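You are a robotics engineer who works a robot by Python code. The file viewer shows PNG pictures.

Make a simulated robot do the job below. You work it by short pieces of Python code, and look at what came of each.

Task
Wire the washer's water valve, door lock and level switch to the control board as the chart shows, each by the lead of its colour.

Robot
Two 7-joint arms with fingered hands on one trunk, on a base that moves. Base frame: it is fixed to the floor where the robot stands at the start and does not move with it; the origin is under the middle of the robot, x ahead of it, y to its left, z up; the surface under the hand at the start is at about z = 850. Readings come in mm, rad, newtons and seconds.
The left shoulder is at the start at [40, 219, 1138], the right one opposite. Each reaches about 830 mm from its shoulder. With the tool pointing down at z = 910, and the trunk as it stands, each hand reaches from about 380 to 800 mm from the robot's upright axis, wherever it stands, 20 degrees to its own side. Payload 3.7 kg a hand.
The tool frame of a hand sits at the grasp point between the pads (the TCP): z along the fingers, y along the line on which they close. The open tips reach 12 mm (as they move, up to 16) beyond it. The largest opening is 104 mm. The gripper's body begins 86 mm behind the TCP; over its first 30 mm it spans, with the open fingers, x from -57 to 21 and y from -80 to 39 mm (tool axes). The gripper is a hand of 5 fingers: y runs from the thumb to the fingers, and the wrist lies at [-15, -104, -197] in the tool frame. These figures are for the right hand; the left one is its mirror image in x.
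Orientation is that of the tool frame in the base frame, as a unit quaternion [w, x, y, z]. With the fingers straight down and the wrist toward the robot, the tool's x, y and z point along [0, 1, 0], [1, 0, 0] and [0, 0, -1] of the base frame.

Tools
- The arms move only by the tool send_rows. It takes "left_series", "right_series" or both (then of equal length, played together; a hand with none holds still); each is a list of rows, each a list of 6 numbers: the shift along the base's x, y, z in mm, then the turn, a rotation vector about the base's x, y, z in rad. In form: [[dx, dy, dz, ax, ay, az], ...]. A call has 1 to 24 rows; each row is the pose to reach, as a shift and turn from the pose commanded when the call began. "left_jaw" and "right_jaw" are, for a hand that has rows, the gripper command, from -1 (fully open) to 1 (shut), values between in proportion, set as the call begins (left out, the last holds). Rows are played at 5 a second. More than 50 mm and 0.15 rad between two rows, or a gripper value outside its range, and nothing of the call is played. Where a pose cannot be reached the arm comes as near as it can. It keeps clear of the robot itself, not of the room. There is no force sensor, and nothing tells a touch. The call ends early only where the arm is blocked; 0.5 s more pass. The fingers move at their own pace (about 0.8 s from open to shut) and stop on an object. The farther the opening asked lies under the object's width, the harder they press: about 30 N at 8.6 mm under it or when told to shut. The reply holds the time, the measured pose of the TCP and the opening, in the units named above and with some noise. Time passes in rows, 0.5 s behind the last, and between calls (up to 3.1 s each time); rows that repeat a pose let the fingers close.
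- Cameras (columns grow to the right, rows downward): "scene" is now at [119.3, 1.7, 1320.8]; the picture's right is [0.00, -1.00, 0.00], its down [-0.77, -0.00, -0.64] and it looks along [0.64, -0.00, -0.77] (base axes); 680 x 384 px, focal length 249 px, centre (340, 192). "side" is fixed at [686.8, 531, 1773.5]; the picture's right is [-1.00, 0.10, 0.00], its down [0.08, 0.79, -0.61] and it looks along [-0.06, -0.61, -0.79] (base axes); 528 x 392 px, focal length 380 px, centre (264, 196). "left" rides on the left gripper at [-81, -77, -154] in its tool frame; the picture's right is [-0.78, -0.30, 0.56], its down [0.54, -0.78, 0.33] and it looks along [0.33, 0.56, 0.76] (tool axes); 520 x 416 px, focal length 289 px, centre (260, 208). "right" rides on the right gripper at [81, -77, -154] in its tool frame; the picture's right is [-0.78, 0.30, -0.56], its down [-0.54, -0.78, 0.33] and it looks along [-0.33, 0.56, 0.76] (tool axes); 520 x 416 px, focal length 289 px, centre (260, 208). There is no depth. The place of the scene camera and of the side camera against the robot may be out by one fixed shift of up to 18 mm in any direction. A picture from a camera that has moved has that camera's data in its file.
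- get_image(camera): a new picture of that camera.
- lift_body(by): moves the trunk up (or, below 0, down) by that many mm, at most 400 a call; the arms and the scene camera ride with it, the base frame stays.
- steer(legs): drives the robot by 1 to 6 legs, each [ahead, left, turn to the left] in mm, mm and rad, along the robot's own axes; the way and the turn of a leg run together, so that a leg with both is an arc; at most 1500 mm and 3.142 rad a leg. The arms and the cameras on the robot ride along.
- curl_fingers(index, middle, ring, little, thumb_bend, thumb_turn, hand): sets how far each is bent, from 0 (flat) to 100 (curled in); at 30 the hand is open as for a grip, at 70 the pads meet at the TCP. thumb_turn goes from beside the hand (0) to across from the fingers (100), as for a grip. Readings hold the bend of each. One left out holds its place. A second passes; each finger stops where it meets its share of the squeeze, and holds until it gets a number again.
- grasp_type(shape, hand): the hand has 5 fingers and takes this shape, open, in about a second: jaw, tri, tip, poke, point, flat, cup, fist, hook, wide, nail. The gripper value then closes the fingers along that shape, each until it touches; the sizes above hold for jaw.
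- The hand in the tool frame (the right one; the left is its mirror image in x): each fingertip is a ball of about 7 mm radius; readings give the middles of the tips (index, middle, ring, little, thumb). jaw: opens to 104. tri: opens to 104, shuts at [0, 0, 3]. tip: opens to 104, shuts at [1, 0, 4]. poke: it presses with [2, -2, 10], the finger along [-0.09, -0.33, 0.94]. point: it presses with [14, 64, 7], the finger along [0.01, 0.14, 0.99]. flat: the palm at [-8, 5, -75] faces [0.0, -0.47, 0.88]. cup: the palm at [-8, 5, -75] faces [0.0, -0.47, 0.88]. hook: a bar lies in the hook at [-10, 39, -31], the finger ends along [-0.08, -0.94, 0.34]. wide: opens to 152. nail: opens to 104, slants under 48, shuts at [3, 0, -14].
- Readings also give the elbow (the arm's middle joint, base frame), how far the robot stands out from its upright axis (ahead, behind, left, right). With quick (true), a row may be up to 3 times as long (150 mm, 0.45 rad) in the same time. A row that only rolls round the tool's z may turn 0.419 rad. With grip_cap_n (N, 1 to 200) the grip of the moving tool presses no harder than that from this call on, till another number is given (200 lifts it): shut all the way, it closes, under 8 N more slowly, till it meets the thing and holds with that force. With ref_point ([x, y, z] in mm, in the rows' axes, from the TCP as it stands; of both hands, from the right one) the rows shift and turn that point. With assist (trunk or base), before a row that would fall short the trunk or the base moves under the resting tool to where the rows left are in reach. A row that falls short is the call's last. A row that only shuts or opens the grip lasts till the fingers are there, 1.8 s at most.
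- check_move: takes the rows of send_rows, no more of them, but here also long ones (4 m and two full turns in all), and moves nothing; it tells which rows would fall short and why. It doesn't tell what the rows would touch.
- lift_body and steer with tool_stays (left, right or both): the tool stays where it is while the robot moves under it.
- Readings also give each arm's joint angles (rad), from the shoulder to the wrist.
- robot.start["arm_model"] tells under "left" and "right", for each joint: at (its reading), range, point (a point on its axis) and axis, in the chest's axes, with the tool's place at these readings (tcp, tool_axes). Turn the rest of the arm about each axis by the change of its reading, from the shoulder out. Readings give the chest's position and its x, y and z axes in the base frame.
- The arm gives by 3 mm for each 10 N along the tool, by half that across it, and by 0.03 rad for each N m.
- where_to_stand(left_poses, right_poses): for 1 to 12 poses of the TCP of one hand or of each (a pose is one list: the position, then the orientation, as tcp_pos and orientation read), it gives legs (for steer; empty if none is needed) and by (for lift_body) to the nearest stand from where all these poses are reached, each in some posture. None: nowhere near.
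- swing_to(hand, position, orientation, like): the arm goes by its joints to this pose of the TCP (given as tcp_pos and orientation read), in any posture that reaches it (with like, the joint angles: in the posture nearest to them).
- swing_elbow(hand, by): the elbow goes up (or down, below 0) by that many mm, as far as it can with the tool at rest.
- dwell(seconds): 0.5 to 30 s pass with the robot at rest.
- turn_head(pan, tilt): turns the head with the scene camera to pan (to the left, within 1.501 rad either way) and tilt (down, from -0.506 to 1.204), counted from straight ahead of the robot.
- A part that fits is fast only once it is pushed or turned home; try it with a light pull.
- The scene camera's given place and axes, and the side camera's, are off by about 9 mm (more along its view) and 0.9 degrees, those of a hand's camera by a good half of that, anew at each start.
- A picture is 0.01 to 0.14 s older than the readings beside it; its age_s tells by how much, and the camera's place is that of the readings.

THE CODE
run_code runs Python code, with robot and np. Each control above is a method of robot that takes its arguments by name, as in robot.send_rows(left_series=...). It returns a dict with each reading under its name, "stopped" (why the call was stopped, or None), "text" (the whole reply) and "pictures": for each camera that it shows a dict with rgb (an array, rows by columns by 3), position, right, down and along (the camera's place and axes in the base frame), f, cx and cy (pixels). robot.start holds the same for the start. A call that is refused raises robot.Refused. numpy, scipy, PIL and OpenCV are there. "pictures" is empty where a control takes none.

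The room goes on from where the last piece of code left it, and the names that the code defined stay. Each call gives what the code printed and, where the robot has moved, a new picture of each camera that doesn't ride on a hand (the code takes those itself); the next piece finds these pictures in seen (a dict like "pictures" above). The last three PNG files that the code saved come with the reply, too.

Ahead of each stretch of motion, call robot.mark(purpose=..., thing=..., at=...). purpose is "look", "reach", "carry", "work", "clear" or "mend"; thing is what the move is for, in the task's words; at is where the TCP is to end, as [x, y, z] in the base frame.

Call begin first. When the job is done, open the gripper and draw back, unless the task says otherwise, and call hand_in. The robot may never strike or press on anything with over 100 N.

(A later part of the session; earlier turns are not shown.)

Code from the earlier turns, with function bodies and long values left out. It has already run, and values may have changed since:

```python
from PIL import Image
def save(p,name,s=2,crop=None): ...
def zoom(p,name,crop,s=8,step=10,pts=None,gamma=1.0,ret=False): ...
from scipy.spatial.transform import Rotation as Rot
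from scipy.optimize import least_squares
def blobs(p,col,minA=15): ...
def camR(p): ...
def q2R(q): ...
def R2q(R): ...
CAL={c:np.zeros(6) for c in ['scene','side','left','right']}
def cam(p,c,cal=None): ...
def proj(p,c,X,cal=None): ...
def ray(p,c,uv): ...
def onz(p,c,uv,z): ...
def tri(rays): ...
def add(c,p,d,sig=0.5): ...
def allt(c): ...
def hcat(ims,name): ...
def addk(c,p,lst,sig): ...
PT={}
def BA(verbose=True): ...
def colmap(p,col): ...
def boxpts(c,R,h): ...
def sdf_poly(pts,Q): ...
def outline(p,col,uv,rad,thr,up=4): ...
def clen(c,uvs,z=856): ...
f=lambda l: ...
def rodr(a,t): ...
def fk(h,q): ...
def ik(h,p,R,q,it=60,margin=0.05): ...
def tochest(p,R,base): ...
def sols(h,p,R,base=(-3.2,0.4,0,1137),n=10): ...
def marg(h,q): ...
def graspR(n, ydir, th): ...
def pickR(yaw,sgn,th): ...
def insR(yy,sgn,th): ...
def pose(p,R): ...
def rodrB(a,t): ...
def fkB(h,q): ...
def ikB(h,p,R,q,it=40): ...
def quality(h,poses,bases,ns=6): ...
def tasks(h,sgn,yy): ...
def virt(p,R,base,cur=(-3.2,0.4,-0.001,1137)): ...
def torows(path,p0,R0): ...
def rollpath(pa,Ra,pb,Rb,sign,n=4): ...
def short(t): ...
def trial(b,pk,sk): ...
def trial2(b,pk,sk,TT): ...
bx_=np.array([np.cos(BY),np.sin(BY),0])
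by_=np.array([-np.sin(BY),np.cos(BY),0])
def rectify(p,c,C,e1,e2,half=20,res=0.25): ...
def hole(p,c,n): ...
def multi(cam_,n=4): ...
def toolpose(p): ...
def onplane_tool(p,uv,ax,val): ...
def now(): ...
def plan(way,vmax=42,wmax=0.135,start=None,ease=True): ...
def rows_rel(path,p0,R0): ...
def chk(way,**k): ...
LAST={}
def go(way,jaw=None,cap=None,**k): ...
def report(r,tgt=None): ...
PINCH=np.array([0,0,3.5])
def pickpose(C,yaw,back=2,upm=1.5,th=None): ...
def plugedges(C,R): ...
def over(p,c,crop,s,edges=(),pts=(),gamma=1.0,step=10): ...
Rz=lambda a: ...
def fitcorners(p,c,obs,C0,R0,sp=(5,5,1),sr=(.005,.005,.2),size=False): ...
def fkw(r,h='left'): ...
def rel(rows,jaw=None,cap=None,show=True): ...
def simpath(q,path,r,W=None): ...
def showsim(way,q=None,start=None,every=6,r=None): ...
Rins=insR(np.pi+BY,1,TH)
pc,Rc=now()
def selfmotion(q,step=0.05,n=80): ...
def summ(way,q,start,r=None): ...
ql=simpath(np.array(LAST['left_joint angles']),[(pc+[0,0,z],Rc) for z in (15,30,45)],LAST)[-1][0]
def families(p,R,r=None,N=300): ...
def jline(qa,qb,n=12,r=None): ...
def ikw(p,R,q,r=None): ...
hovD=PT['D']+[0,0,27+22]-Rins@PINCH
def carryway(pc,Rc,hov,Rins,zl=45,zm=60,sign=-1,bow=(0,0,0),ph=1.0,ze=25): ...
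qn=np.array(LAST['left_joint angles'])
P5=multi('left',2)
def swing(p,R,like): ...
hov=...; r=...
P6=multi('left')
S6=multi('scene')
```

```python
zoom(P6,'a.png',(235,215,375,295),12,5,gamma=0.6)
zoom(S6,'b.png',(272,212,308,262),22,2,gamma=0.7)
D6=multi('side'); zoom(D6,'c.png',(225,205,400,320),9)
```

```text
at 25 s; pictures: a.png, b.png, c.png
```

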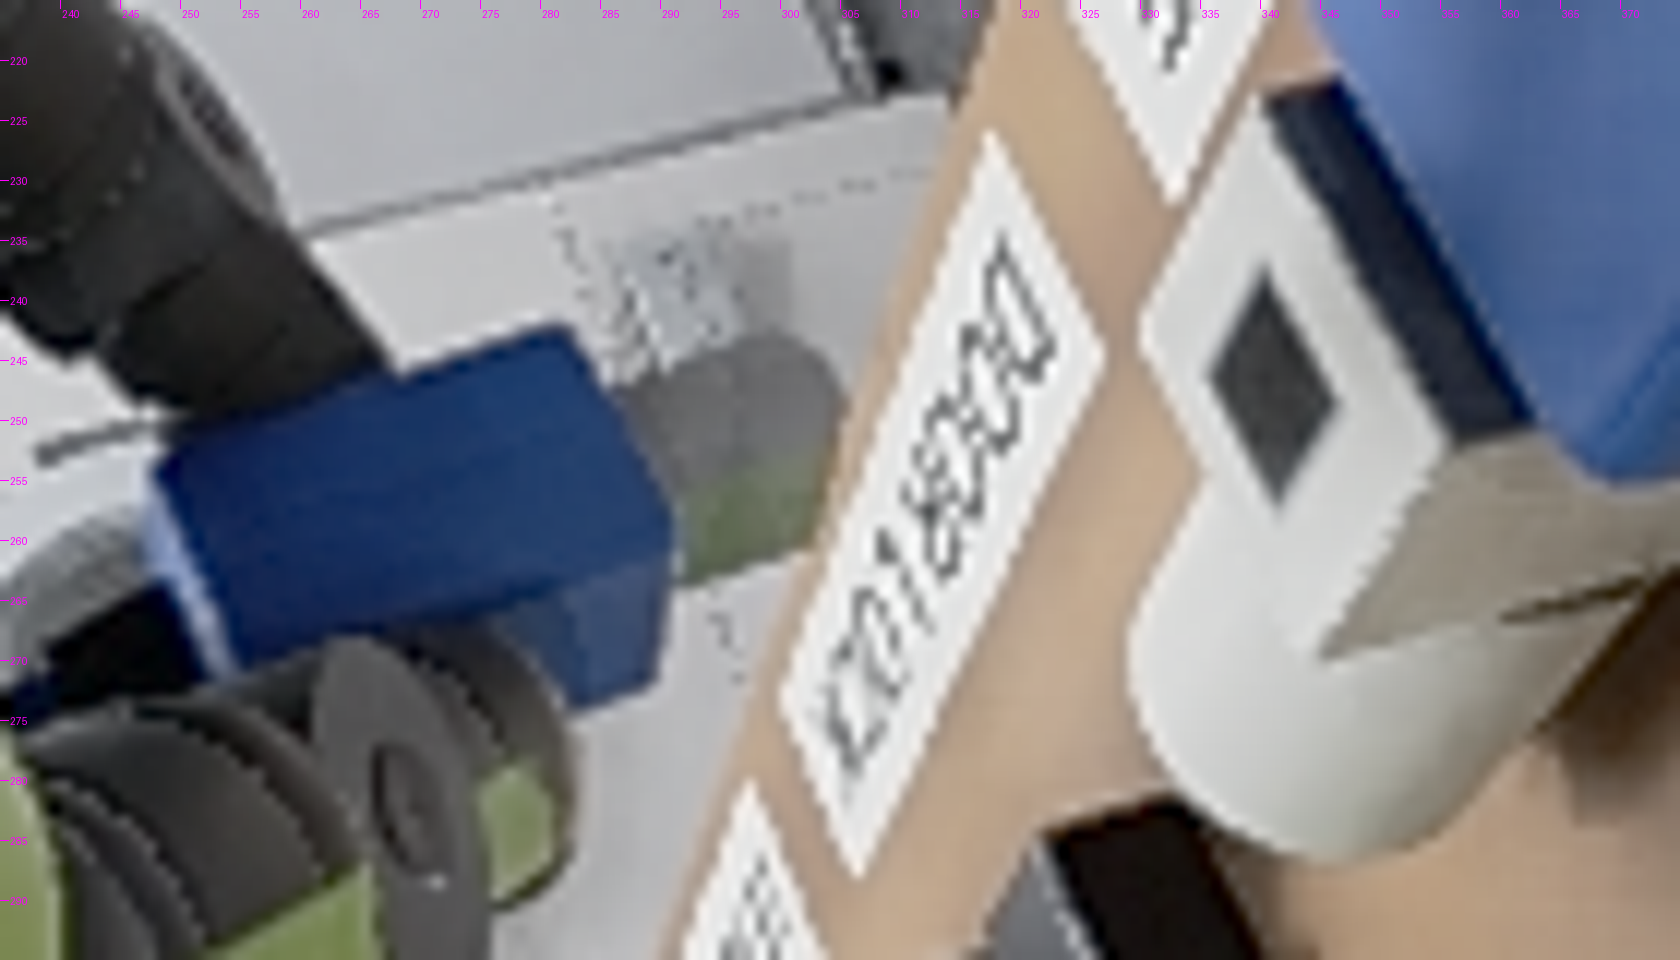

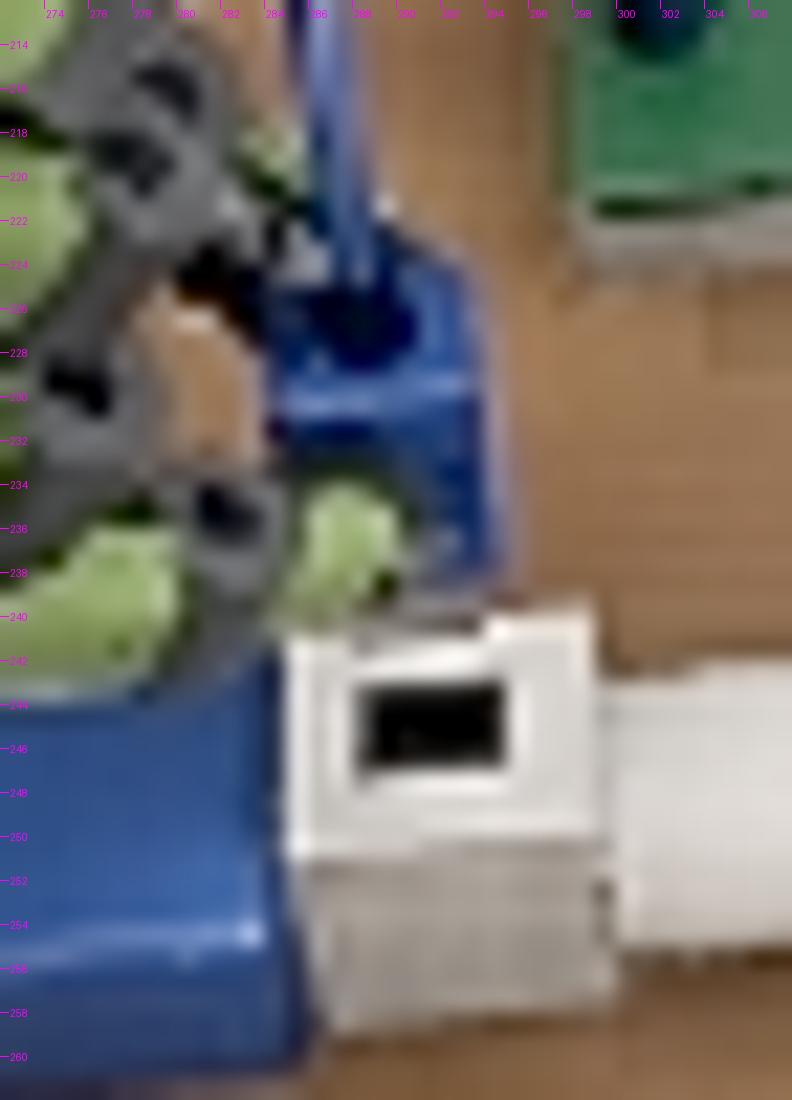

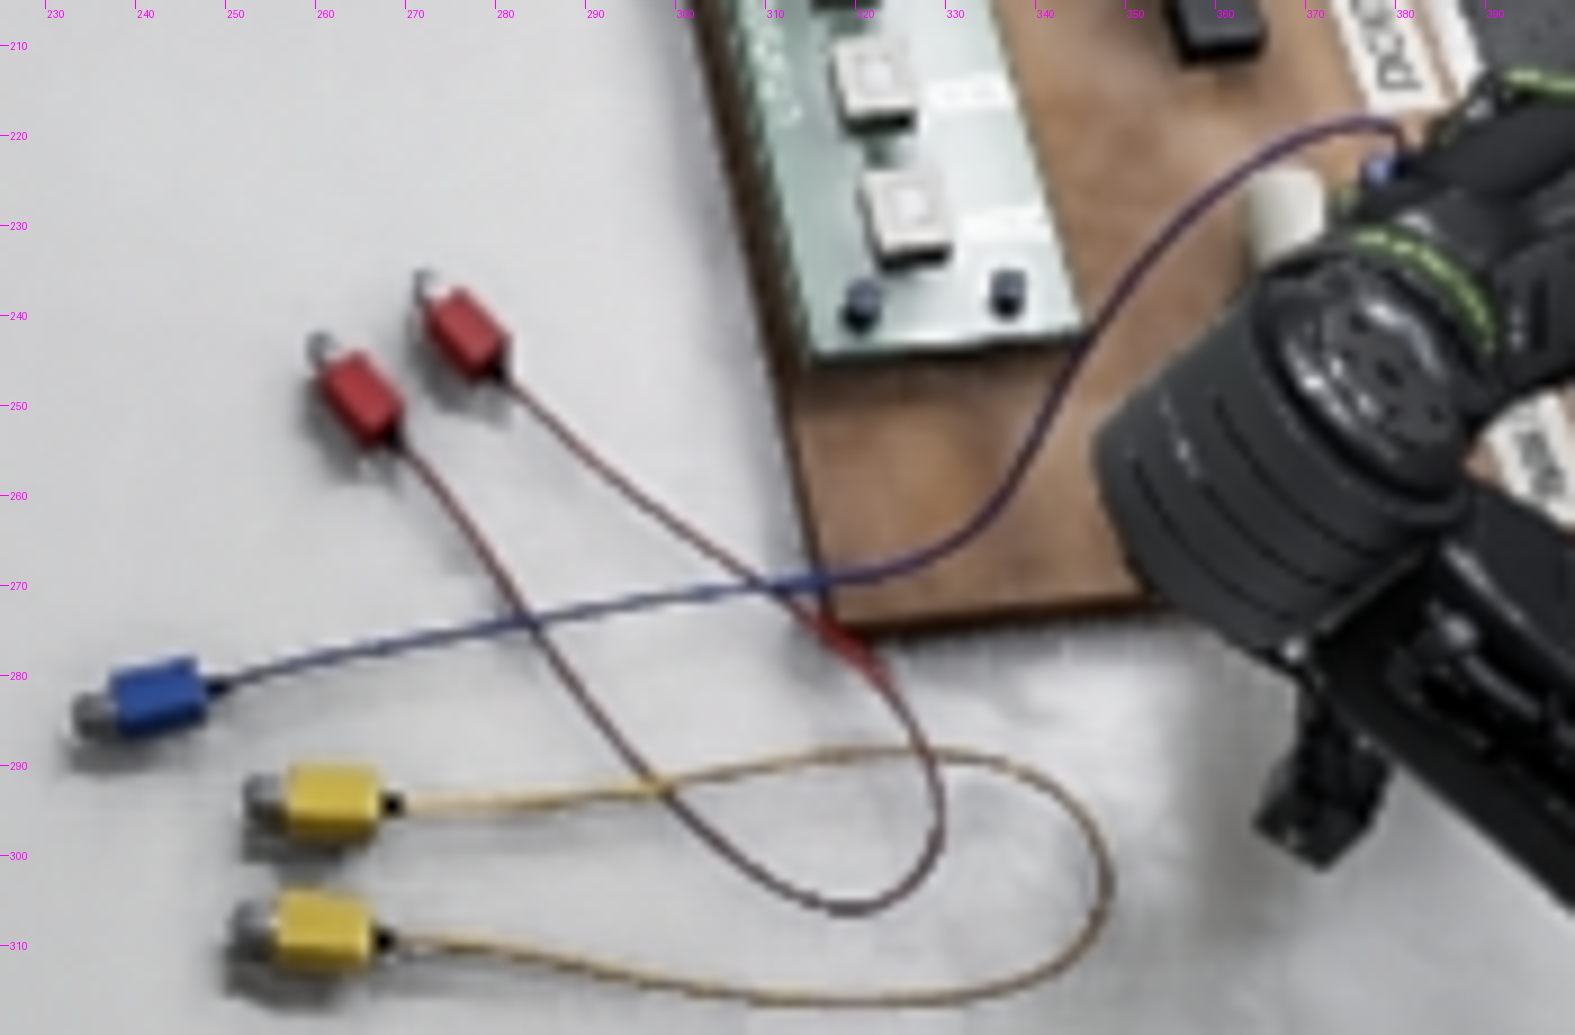

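```python
HB=np.array([12.3,7.1,8.8]); NT=26.0   # nose tip distance from body centre
def B(x,y,z): return np.array([x,y,z])*HB
def N(x,y,z): return np.array([x,4.*y,6.*z])
def fitheld(sock,PH,obsH,holeH,PS,obsS,holeS,C0,R0,extra=(),sigS=.5):
    Sx=PT[sock]
    def cal(c,d):
        k=CAL[c].copy(); k[:3]+=d; return k
    def res(x):
        C=C0+x[:3]; R=Rot.from_rotvec(x[3:6]).as_matrix()@R0; r=[]
        kh=cal('left',x[6:9]); ks=cal('scene',x[9:12])
        for m,uv,s in obsH: r+=list((proj(PH,'left',C+R@m,kh)-uv)/s)
        if holeH is not None: r+=list((proj(PH,'left',Sx,kh)-holeH)/.25)
        for n,uv in extra: r+=list((proj(PH,'left',PT[n],kh)-uv)/.6)
        for m,uv,s in obsS: r+=list((proj(PS,'scene',C+R@m,ks)-uv)/s)
        if holeS is not None: r+=list((proj(PS,'scene',Sx,ks)-holeS)/.2)
        return np.r_[r,x[:3]/2.5,x[3:6]/.25,x[6:9]/1.2,x[9:12]/1.0]
    o=least_squares(res,np.zeros(12),loss='soft_l1',f_scale=1.5); x=o.x
    C=C0+x[:3]; R=Rot.from_rotvec(x[3:6]).as_matrix()@R0
    cov=np.linalg.inv(o.jac.T@o.jac); a=R[:,0]*NT; Jt=np.c_[np.eye(3),-np.array([[0,-a[2],a[1]],[a[2],0,-a[0]],[-a[1],a[0],0]])]
    tip=C+a
    print('tip-socket',tip-Sx,'sd',np.sqrt(np.diag(Jt@cov[:6,:6]@Jt.T)),'rot to fix',np.degrees(Rot.from_matrix(RPI@R.T).as_rotvec()),'sd',np.degrees(np.sqrt(np.diag(cov)[3:6])),'camoff',x[6:12])
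    print('res',o.fun[:-12])
    return C,R,cal('left',x[6:9]),cal('scene',x[9:12])
RPI=np.array([[0,0,-1.],-bx_,np.cross([0,0,-1.],-bx_)]).T; print(RPI)
tp,Rt=toolpose(P6); C0=tp+Rt@np.array([-.7,1,3])+[0,0,-2.4]
obsH=[(B(-1,1,1),(248.1,254),.6),(B(1,1,1),(282.2,241.7),.4),(B(1,-1,1),(291.7,259.6),.5),(B(-1,-1,1),(254.8,271.3),.5),(B(1,-1,-1),(289.8,271.9),.4),(N(24,1,1),(299.6,242.5),.8),(N(24,-1,-1),(302.9,260.4),.8),(N(24,-1,1),(304.6,251.7),1)]
obsS=[(B(-1,1,1),(284.3,230.5),.5),(B(-1,1,-1),(293.8,229.4),.4),(B(-1,-1,-1),(293,223.7),.5),(B(1,1,-1),(295,238.6),.6),(np.array([25.5,3.5,0]),(291,241.1),.5)]
C6,R6,kh,ks=fitheld('WV',P6,obsH,(341.1,247.2),S6,obsS,(291.6,245.0),C0,RPI)
def holeedges(n):
    out=[]
    for a,b in ((4.6,6.55),(12,14)):
        v=[PT[n]+i*a*bx_+j*b*by_ for i,j in ((1,1),(1,-1),(-1,-1),(-1,1))]; out+=[(v[i],v[(i+1)%4]) for i in range(4)]
    return out
def overk(p,c,k,*a,**kw):
    old=CAL[c]; CAL[c]=k
    try: return over(p,c,*a,**kw)
    finally: CAL[c]=old
NL=13.7
overk(P6,'left',kh,(235,215,375,295),12,plugedges(C6,R6)+holeedges('WV'),gamma=.6).save('a.png')
overk(S6,'scene',ks,(272,212,308,262),18,plugedges(C6,R6)+holeedges('WV'),gamma=.7).save('b.png')
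```

```text
[[ 0.   -1.   -0.02]
 [ 0.   -0.02  1.  ]
 [-1.   -0.    0.  ]]
tip-socket [-4.87 -1.05 25.94] sd [0.4  0.67 0.38] rot to fix [-2.66 -3.5  -4.22] sd [0.95 0.74 1.16] camoff [-1.86 -1.78  1.51  0.39 -0.39  0.05]
res [-0.04 -0.99  0.35  0.52 -1.38 -0.98  1.13  0.65 -0.47 -0.17  0.08 -0.09  0.44  0.41  0.22  0.11 -0.25 -0.01 -0.5   0.15  0.32 -0.1   0.82 -0.45
 -0.24 -1.37 -0.88  0.12  0.29  0.35]
at 25 s; pictures: a.png, b.png
```

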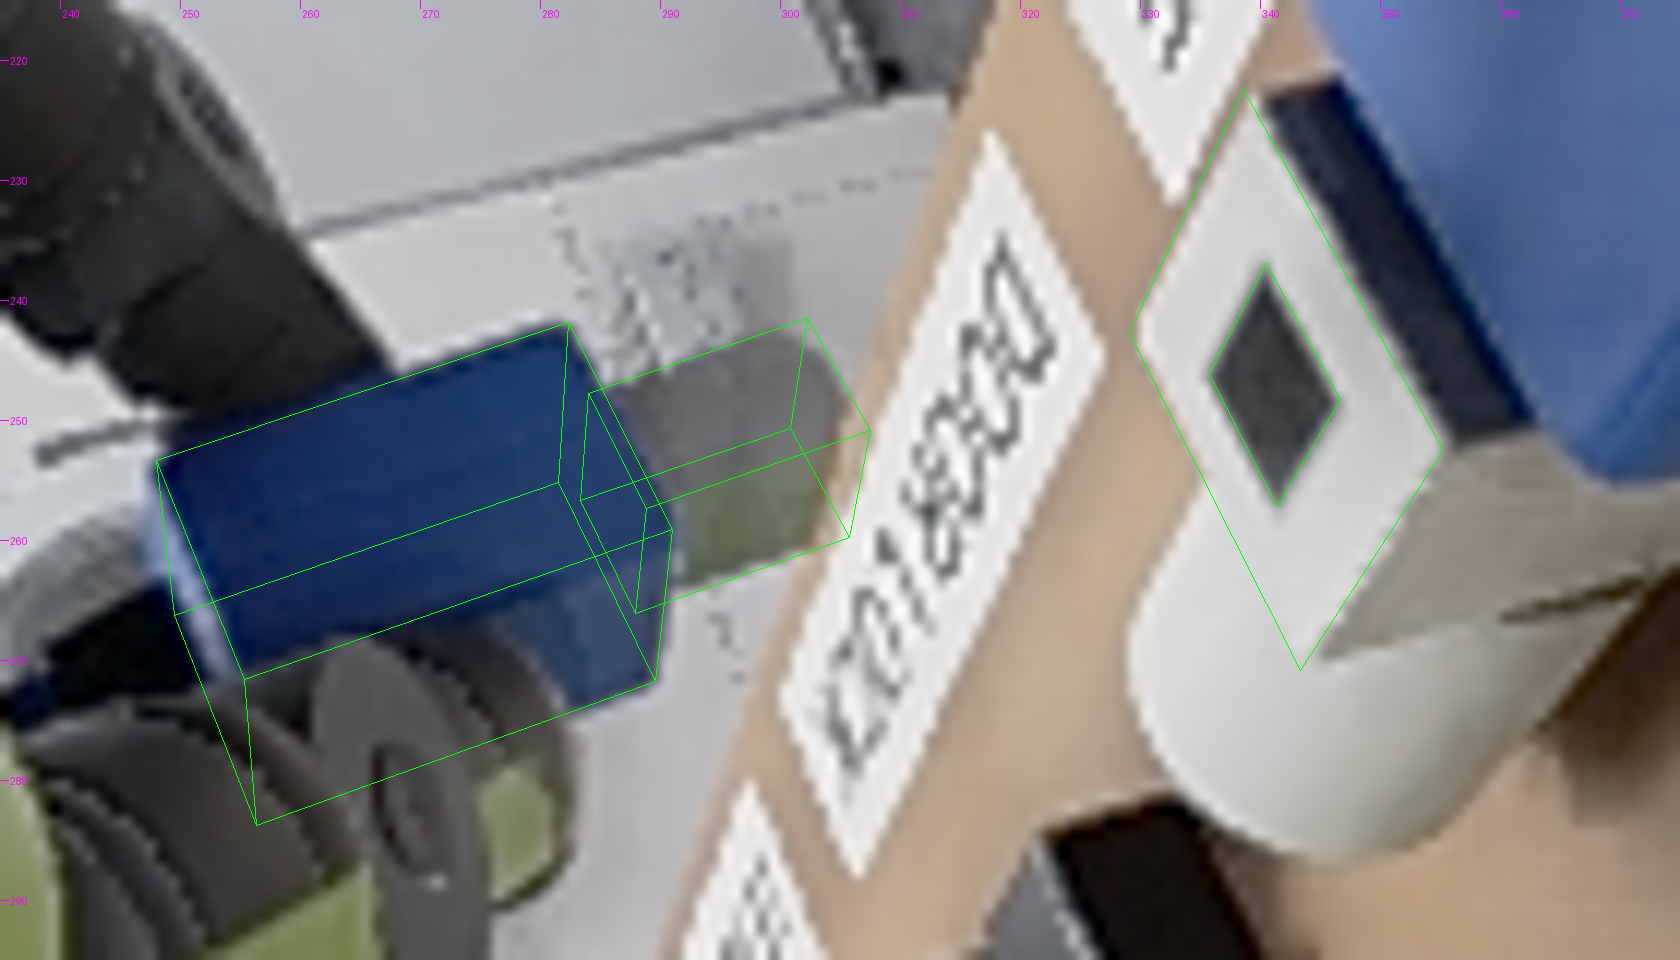

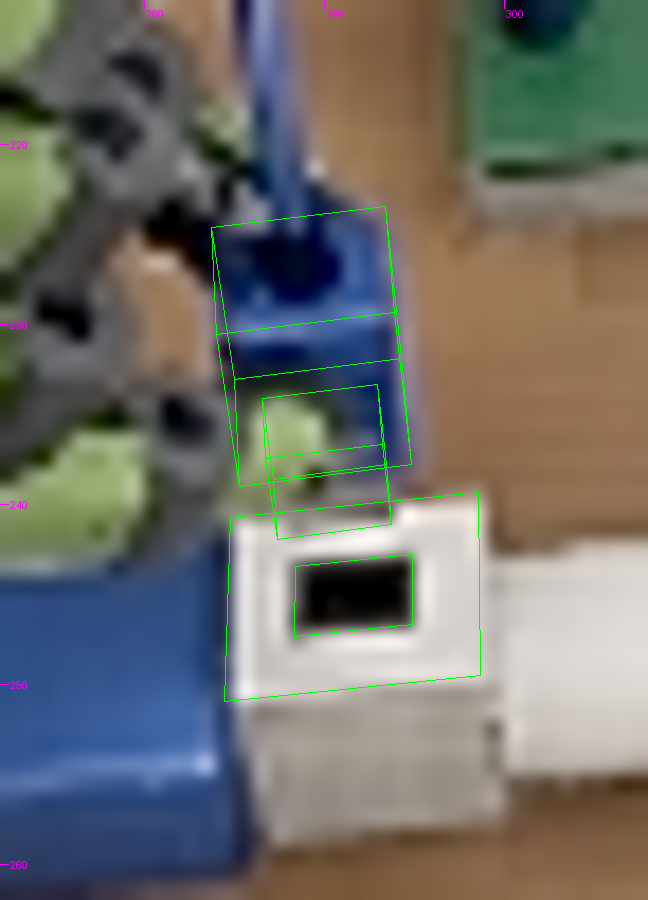

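```python
def tipmove(C,R,tp,sock,dz,n=3,frac=1.0,show=True):
    tip=C+R[:,0]*NT; d=PT[sock]+[0,0,dz]-tip; rv=Rot.from_matrix(RPI@R.T).as_rotvec()*frac
    rows=[]
    for t in np.linspace(0,1,n+1)[1:]:
        s=min(1,t*1.5); Rr=Rot.from_rotvec(rv*s).as_matrix(); a=tip-tp
        rows.append(list(np.r_[d[:2]*s,d[2]*t]+a-Rr@a)+list(rv*s))
    rel(rows+[rows[-1]],show=show)
    Rr=Rot.from_rotvec(rv).as_matrix()
    return tip+d-Rr@R[:,0]*NT,Rr@R
robot.mark(purpose='carry',thing='blue lead plug to the water valve',at=[float(v) for v in PT['WV']+[0,2,34]])
tp6=toolpose(P6)[0]+camR(P6)@(kh-CAL['left'])[:3]
C7,R7=tipmove(C6,R6,tp6,'WV',4)
P7=multi('left'); S7=multi('scene')
def views(PH,PS,sock,C=None,R=None,kh=None,ks=None,g=.6):
    u=proj(PS,'scene',PT[sock]); cs=(int(u[0])-18,int(u[1])-28,int(u[0])+18,int(u[1])+14); ch=(238,222,334,294)
    print(ch,cs)
    zoom(PH,'a.png',ch,16,5,gamma=g); zoom(PS,'b.png',cs,24,2,gamma=.7)
    if C is not None:
        E=plugedges(C,R)+holeedges(sock)
        hcat([overk(PH,'left',CAL['left'] if kh is None else kh,ch,10,E,gamma=g),overk(PS,'scene',CAL['scene'] if ks is None else ks,cs,17,E,gamma=.7)],'c.png')
views(P7,S7,'WV',C7,R7,kh,ks)
```

```text
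tcp [343.16  25.77 937.2 ] | read [344.2, 24.8, 937.6] w 10.1 q [-0.869, 0.656, 1.199, 2.145, 2.251, -1.831, -2.515] elbow [222.2, 329.4, 976.9] tips [-2.3, 12.8, 4.1] [6.2, -9.9, 0.6] chest [-59.8, -20.3, 1136.5] t 25.8
(238, 222, 334, 294) (273, 216, 309, 258)
at 27 s; pictures: scene, side, a.png, b.png, c.png
```

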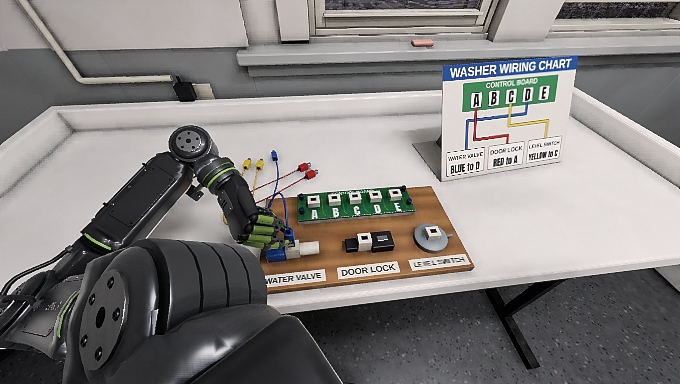

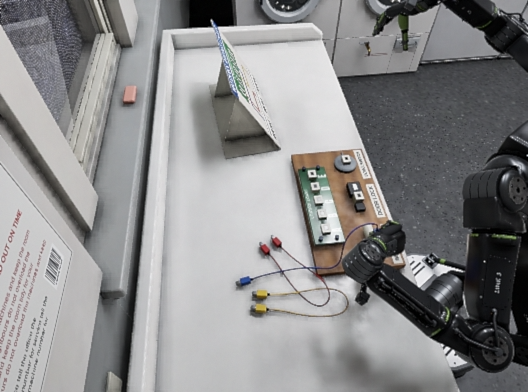

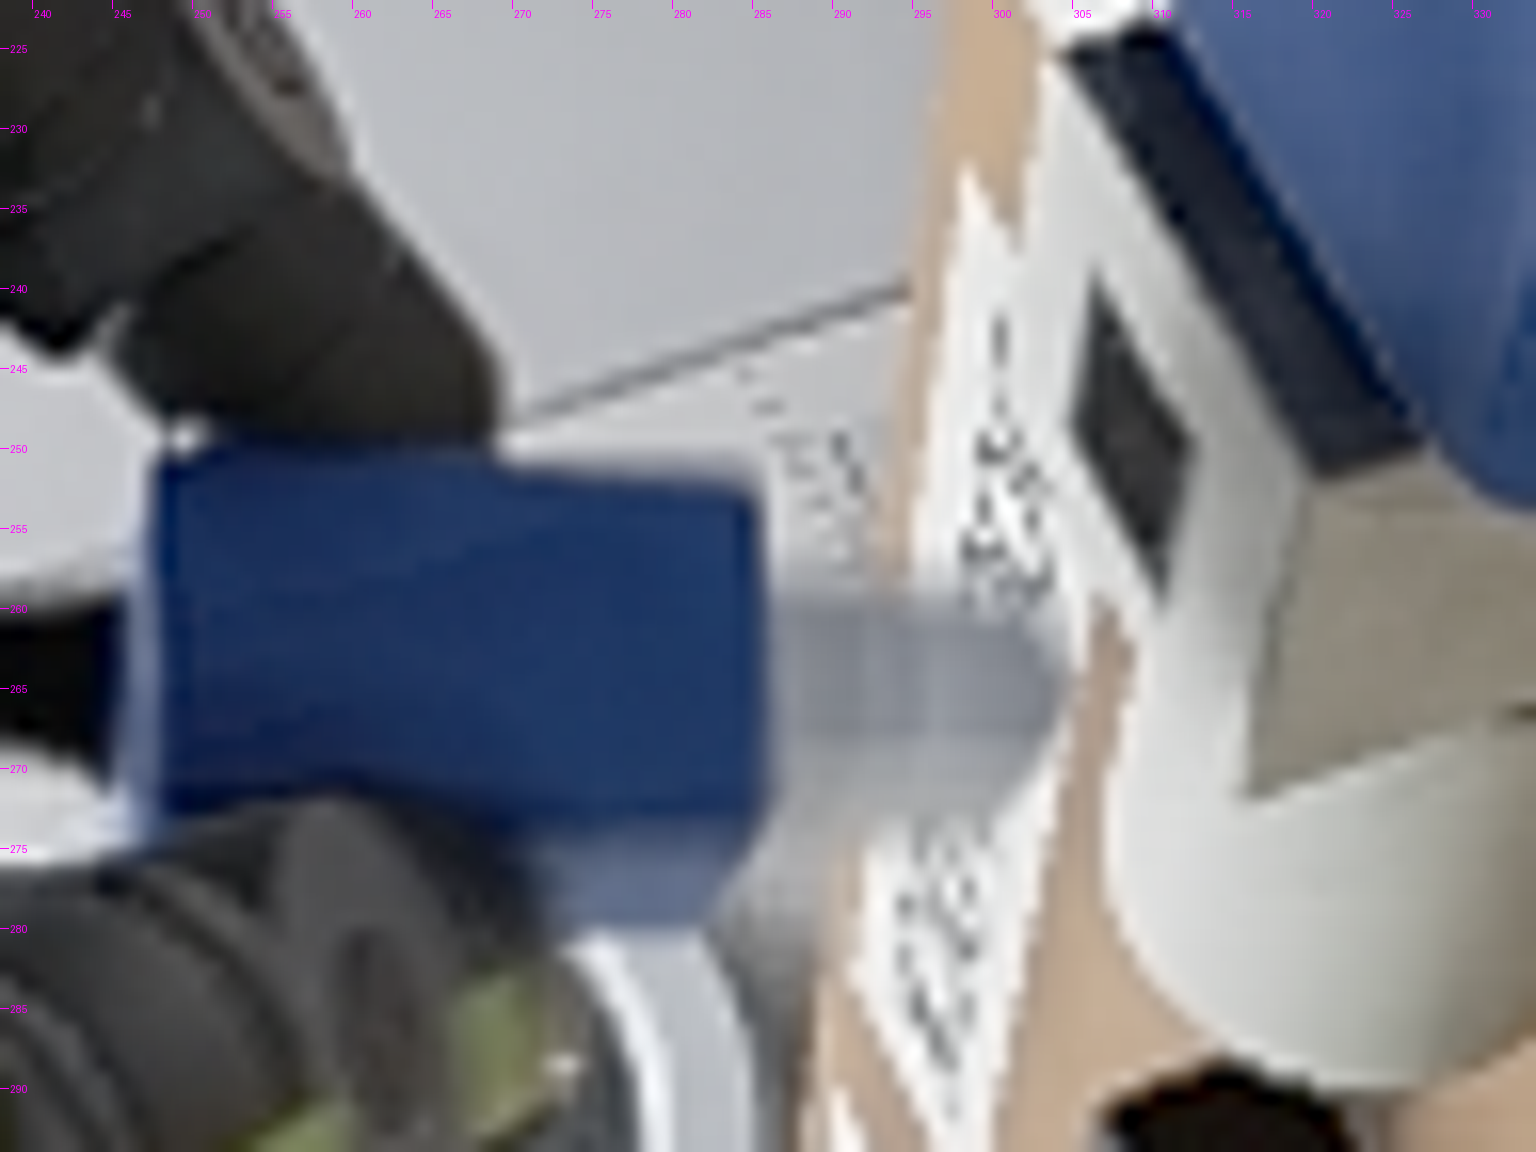

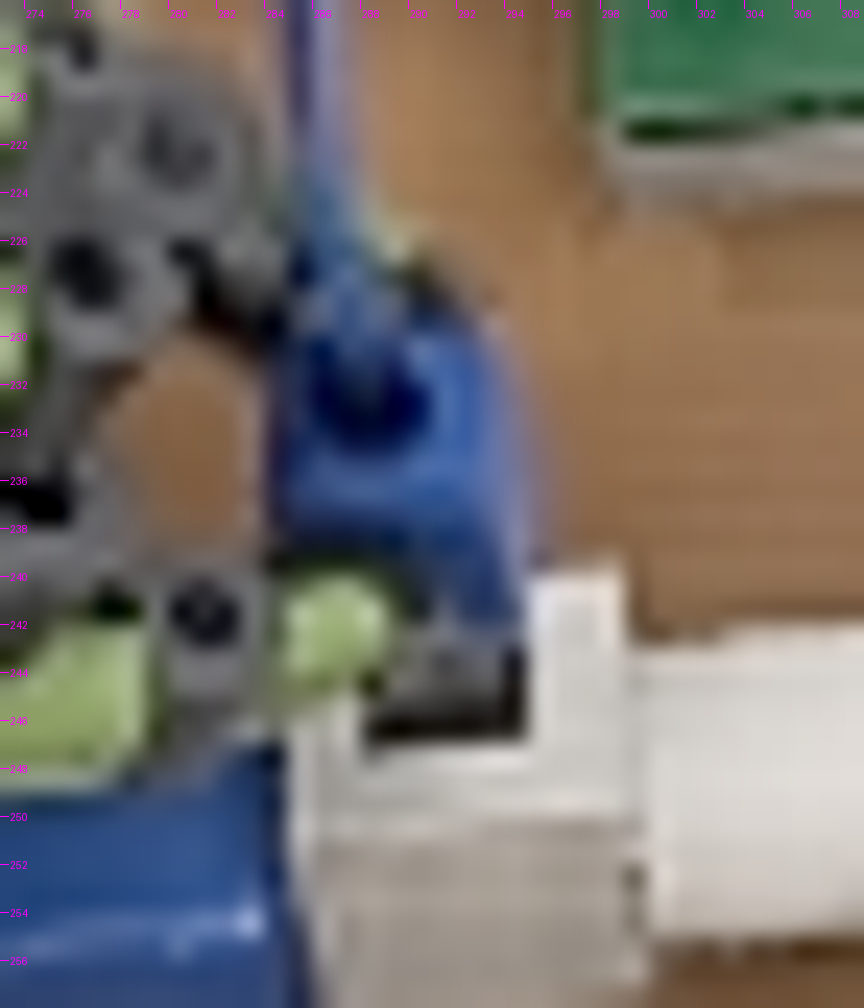

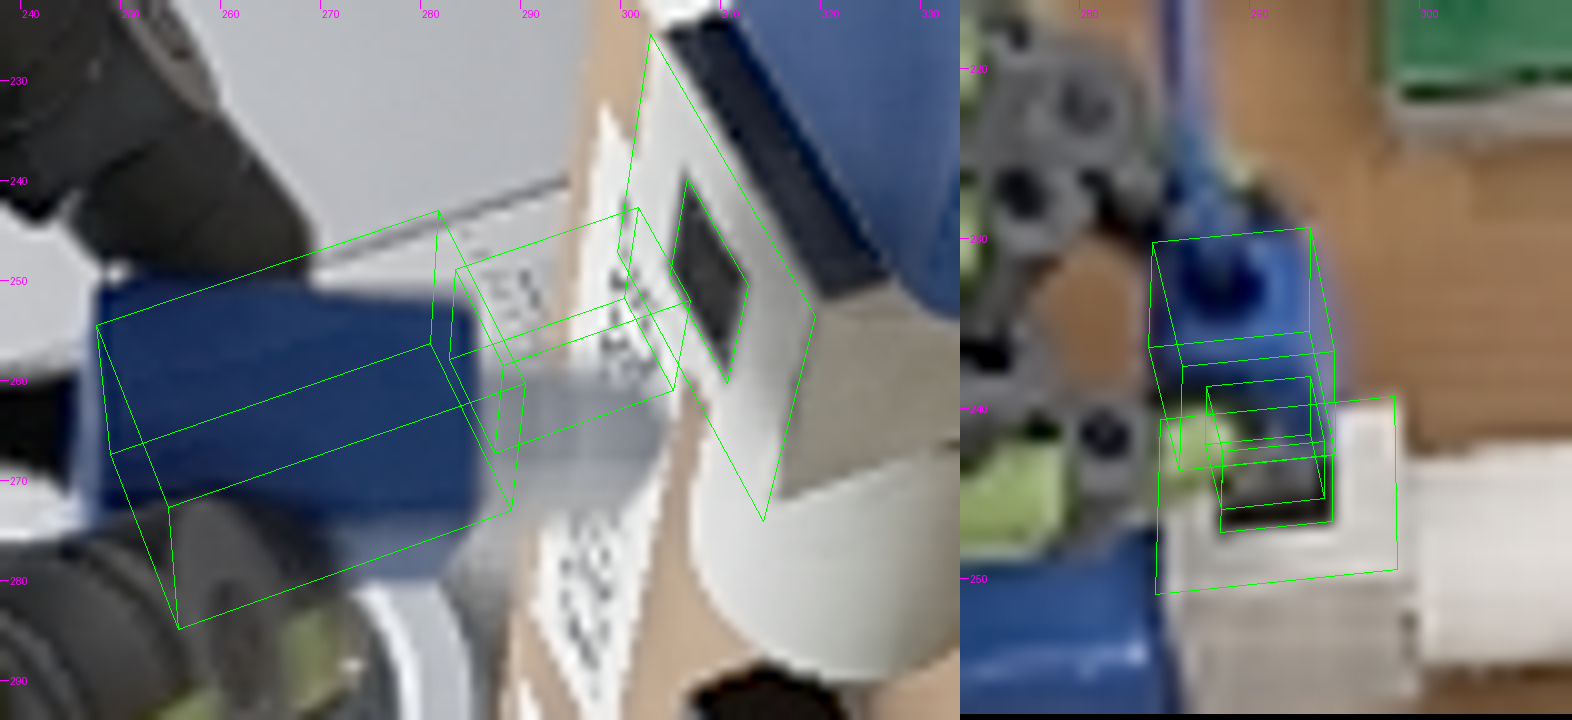

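```python
ims=[]
for i in range(3):
    p=robot.get_image(camera='left')['pictures']['left']; ims.append(over(p,'left',(215,205,335,315),4.5,gamma=.6))
hcat(ims,'a.png')
save(p,'b.png',2)
print(LAST['text'])
```

```text
clock: 25.8
left_tcp_pos: [344.2, 24.8, 937.6]
left_orientation: [-0.313, -0.601, 0.655, -0.334]
left_gripper_width: 10.1
left_shape: tip
left_bend: [65.0, 100.0, 100.0, 100.0, 67.0, 100.0]
left_fingertips: [[-2.3, 12.8, 4.1], [9.1, -1.9, -58.1], [25.2, -4.9, -66.5], [37.3, -4.8, -69.9], [6.2, -9.9, 0.6]]
left_joint angles: [-0.869, 0.656, 1.199, 2.145, 2.251, -1.831, -2.515]
left_elbow: [222.2, 329.4, 976.9]
right_tcp_pos: [186.6, -548.1, 1138.9]
right_orientation: [0.0, 0.958, 0.286, -0.001]
right_gripper_width: 103.7
right_shape: jaw
right_bend: [30.0, 30.0, 30.0, 30.0, 30.0, 97.0]
right_fingertips: [[6.2, 57.9, 2.7], [-11.0, 59.3, 4.1], [-28.3, 59.0, -0.7], [-42.9, 57.2, -18.6], [0.5, -59.3, 1.9]]
right_joint angles: [1.682, 0.342, -1.054, 1.398, -2.128, 1.765, -2.272]
right_elbow: [-134.1, -477.1, 1183.7]
left joints allow a turn about the tool's z of: [0.873, -2.793]
trunk travel left (down, up): [-375.0, 96.0]
robot x, y, heading: [-60.3, -19.5, -0.997]
stands out: [655.0, 360.0, 586.0, 385.0]
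chest position: [-59.8, -20.3, 1136.5]
chest axes: [[0.5483, -0.8363, -0.0005], [0.8363, 0.5483, -0.0014], [0.0015, 0.0004, 1.0]]
head pan, tilt: [0.901, 0.798]
at 27 s; pictures: a.png, b.png
```

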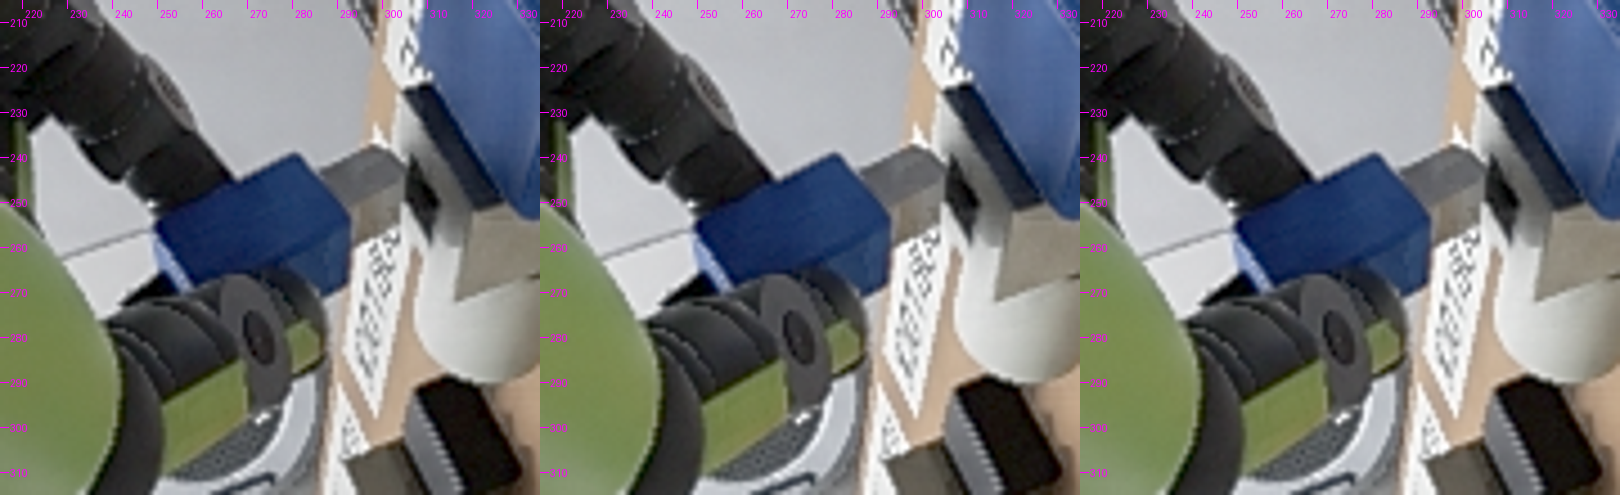

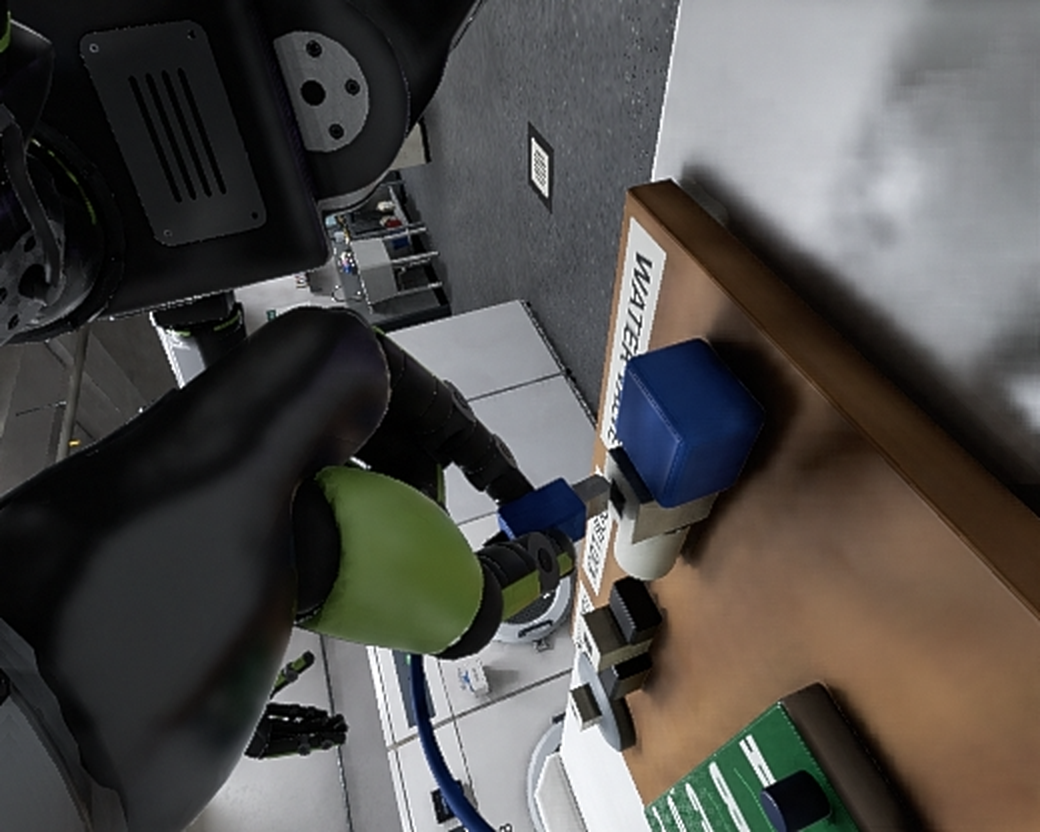

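```python
robot.mark(purpose='mend',thing='blue lead plug swaying in the pinch',at=[343,25,937])
r=rel([[0,0,0]]*3,jaw=1,cap=10); print(r['left_bend'])
ims=[]
for i in range(6):
    p=robot.get_image(camera='left')['pictures']['left']; ims.append(over(p,'left',(235,225,325,305),3,gamma=.6))
hcat(ims,'a.png')
```

```text
tcp [343.06  25.69 937.21] | read [344.2, 24.8, 937.7] w 11.6 q [-0.869, 0.656, 1.199, 2.145, 2.251, -1.831, -2.515] elbow [222.2, 329.4, 976.9] tips [-2.3, 12.8, 4.1] [-0.3, -12.9, 2.7] chest [-59.8, -20.3, 1136.5] t 28.2
[66.0, 100.0, 100.0, 100.0, 66.0, 100.0]
at 28 s; pictures: scene, side, a.png
```

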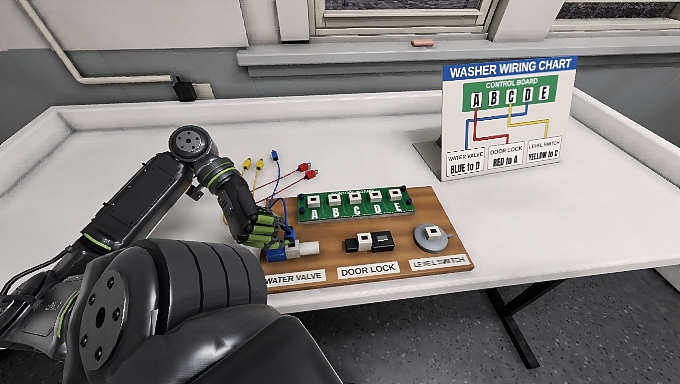

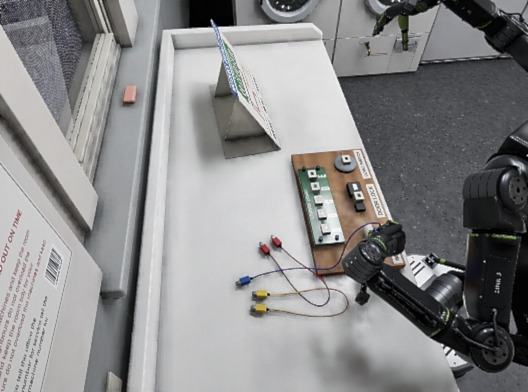

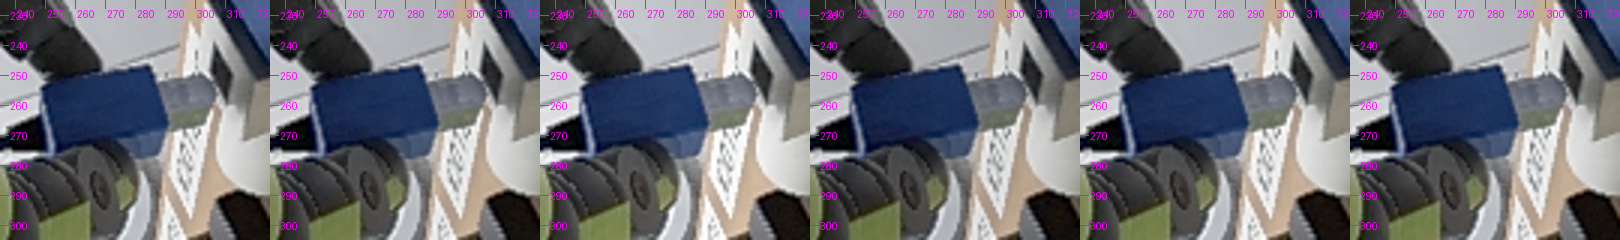

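```python
P7=multi('left',3); S7=multi('scene',3)
views(P7,S7,'WV')
```

```text
(238, 222, 334, 294) (273, 216, 309, 258)
at 28 s; pictures: a.png, b.png
```

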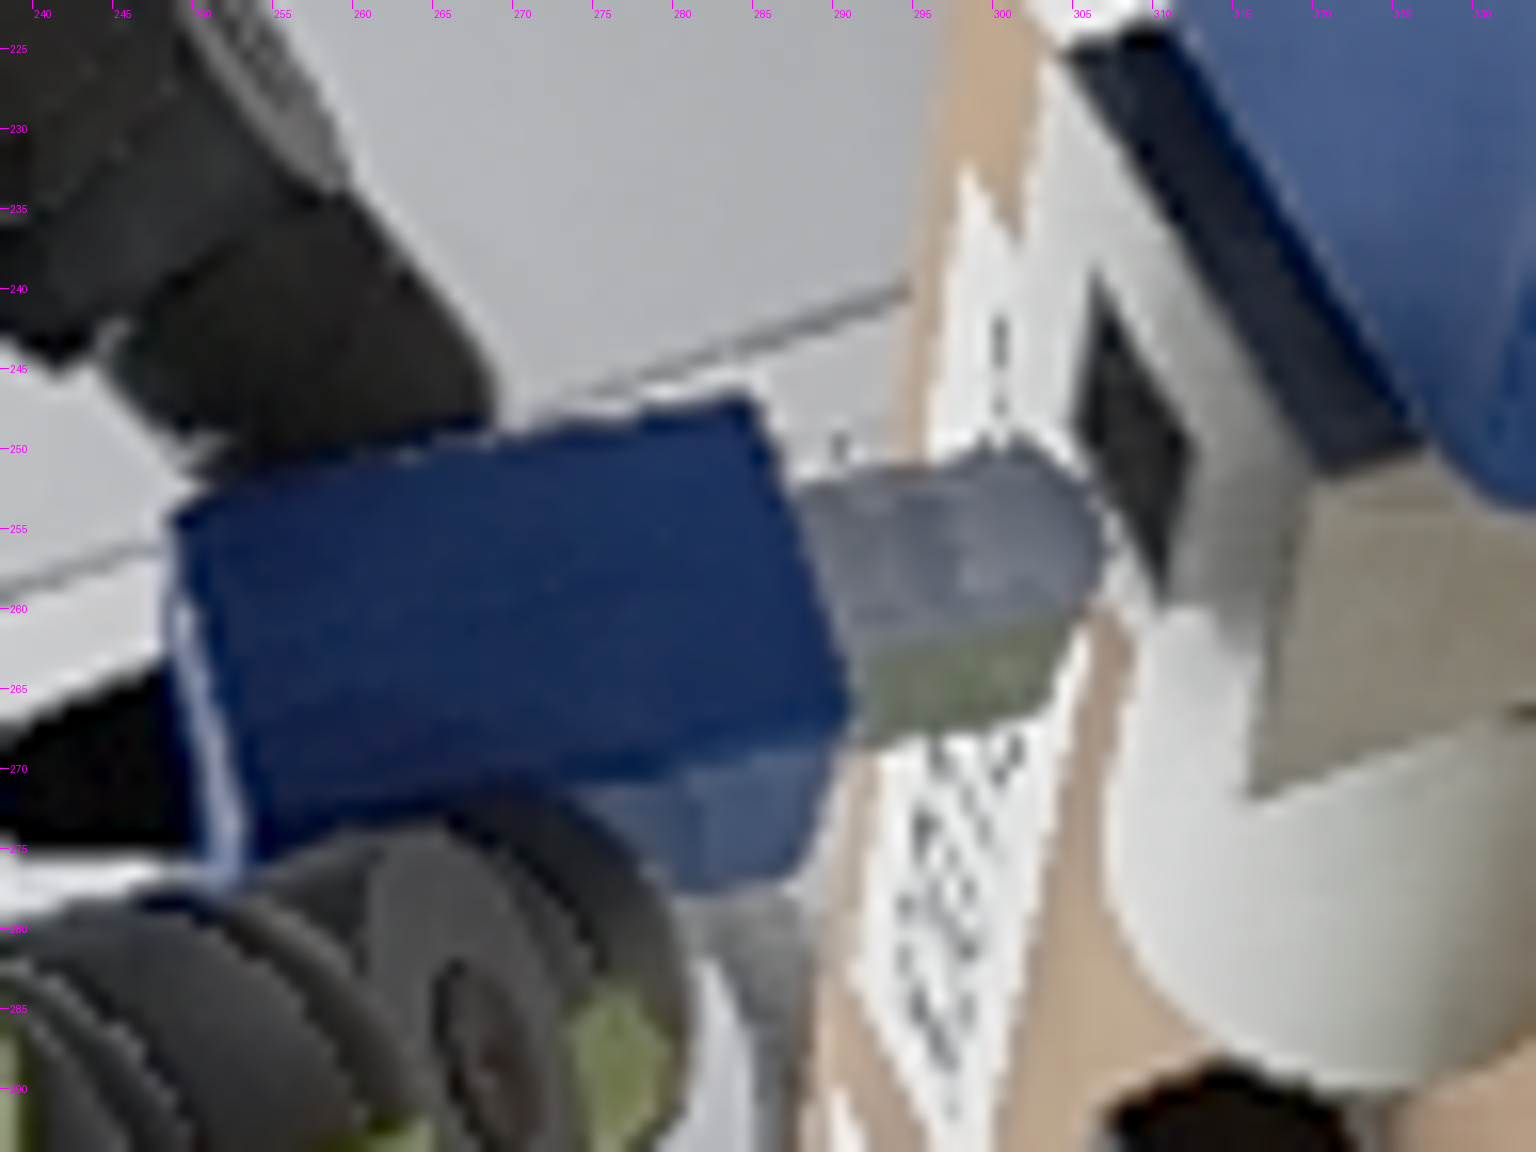

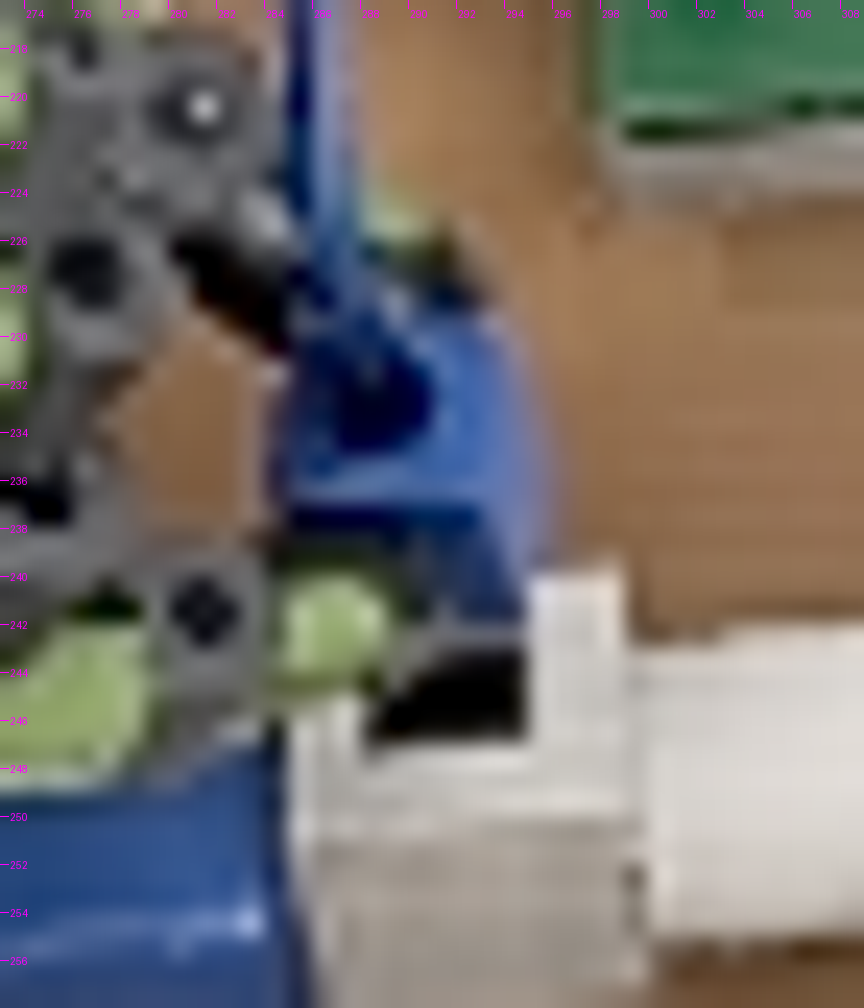

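```python
obsH=[(B(-1,1,1),(248.6,254.2),.5),(B(1,1,1),(284.9,246.5),.4),(B(1,-1,1),(291.8,267.6),.5),(B(-1,-1,1),(252.7,276.7),.6),(B(1,-1,-1),(288.5,276.7),.4),(N(24,1,1),(301.8,249.5),.8),(N(24,-1,-1),(303,266.5),.8),(N(24,-1,1),(305.5,260.3),1)]
obsS=[(B(-1,1,1),(284.5,236.8),.5),(B(-1,1,-1),(293.8,236.6),.6),(B(-1,-1,-1),(293,228.9),.7),(np.array([25.5,3.5,0]),(291.7,243.3),.8),(np.array([-16,0,0]),(288.5,232.3),.6)]
C7,R7,kh,ks=fitheld('WV',P7,obsH,(308.7,249.3),S7,obsS,(291.6,245.0),C7,RPI)
views(P7,S7,'WV',C7,R7,kh,ks)
Image.open('c.png').save('d.png')
import os
os.remove('a.png');os.remove('b.png');os.remove('c.png')
```

```text
tip-socket [ 5.   -0.74  4.49] sd [0.52 0.85 0.36] rot to fix [-0.23  7.5   7.27] sd [1.15 0.9  1.47] camoff [-1.54 -1.05  2.57  0.42 -0.49  0.1 ]
res [ 0.12  0.9  -0.1   1.55 -1.92 -1.42  0.92 -2.7  -0.48 -0.8   0.87  0.03  0.84  0.83  0.66  0.09 -0.2   0.13 -0.97 -1.26 -0.67 -0.51  1.78  0.96
 -0.16 -0.13  0.68 -0.63  0.21  0.41]
(238, 222, 334, 294) (273, 216, 309, 258)
at 28 s; pictures: d.png
```

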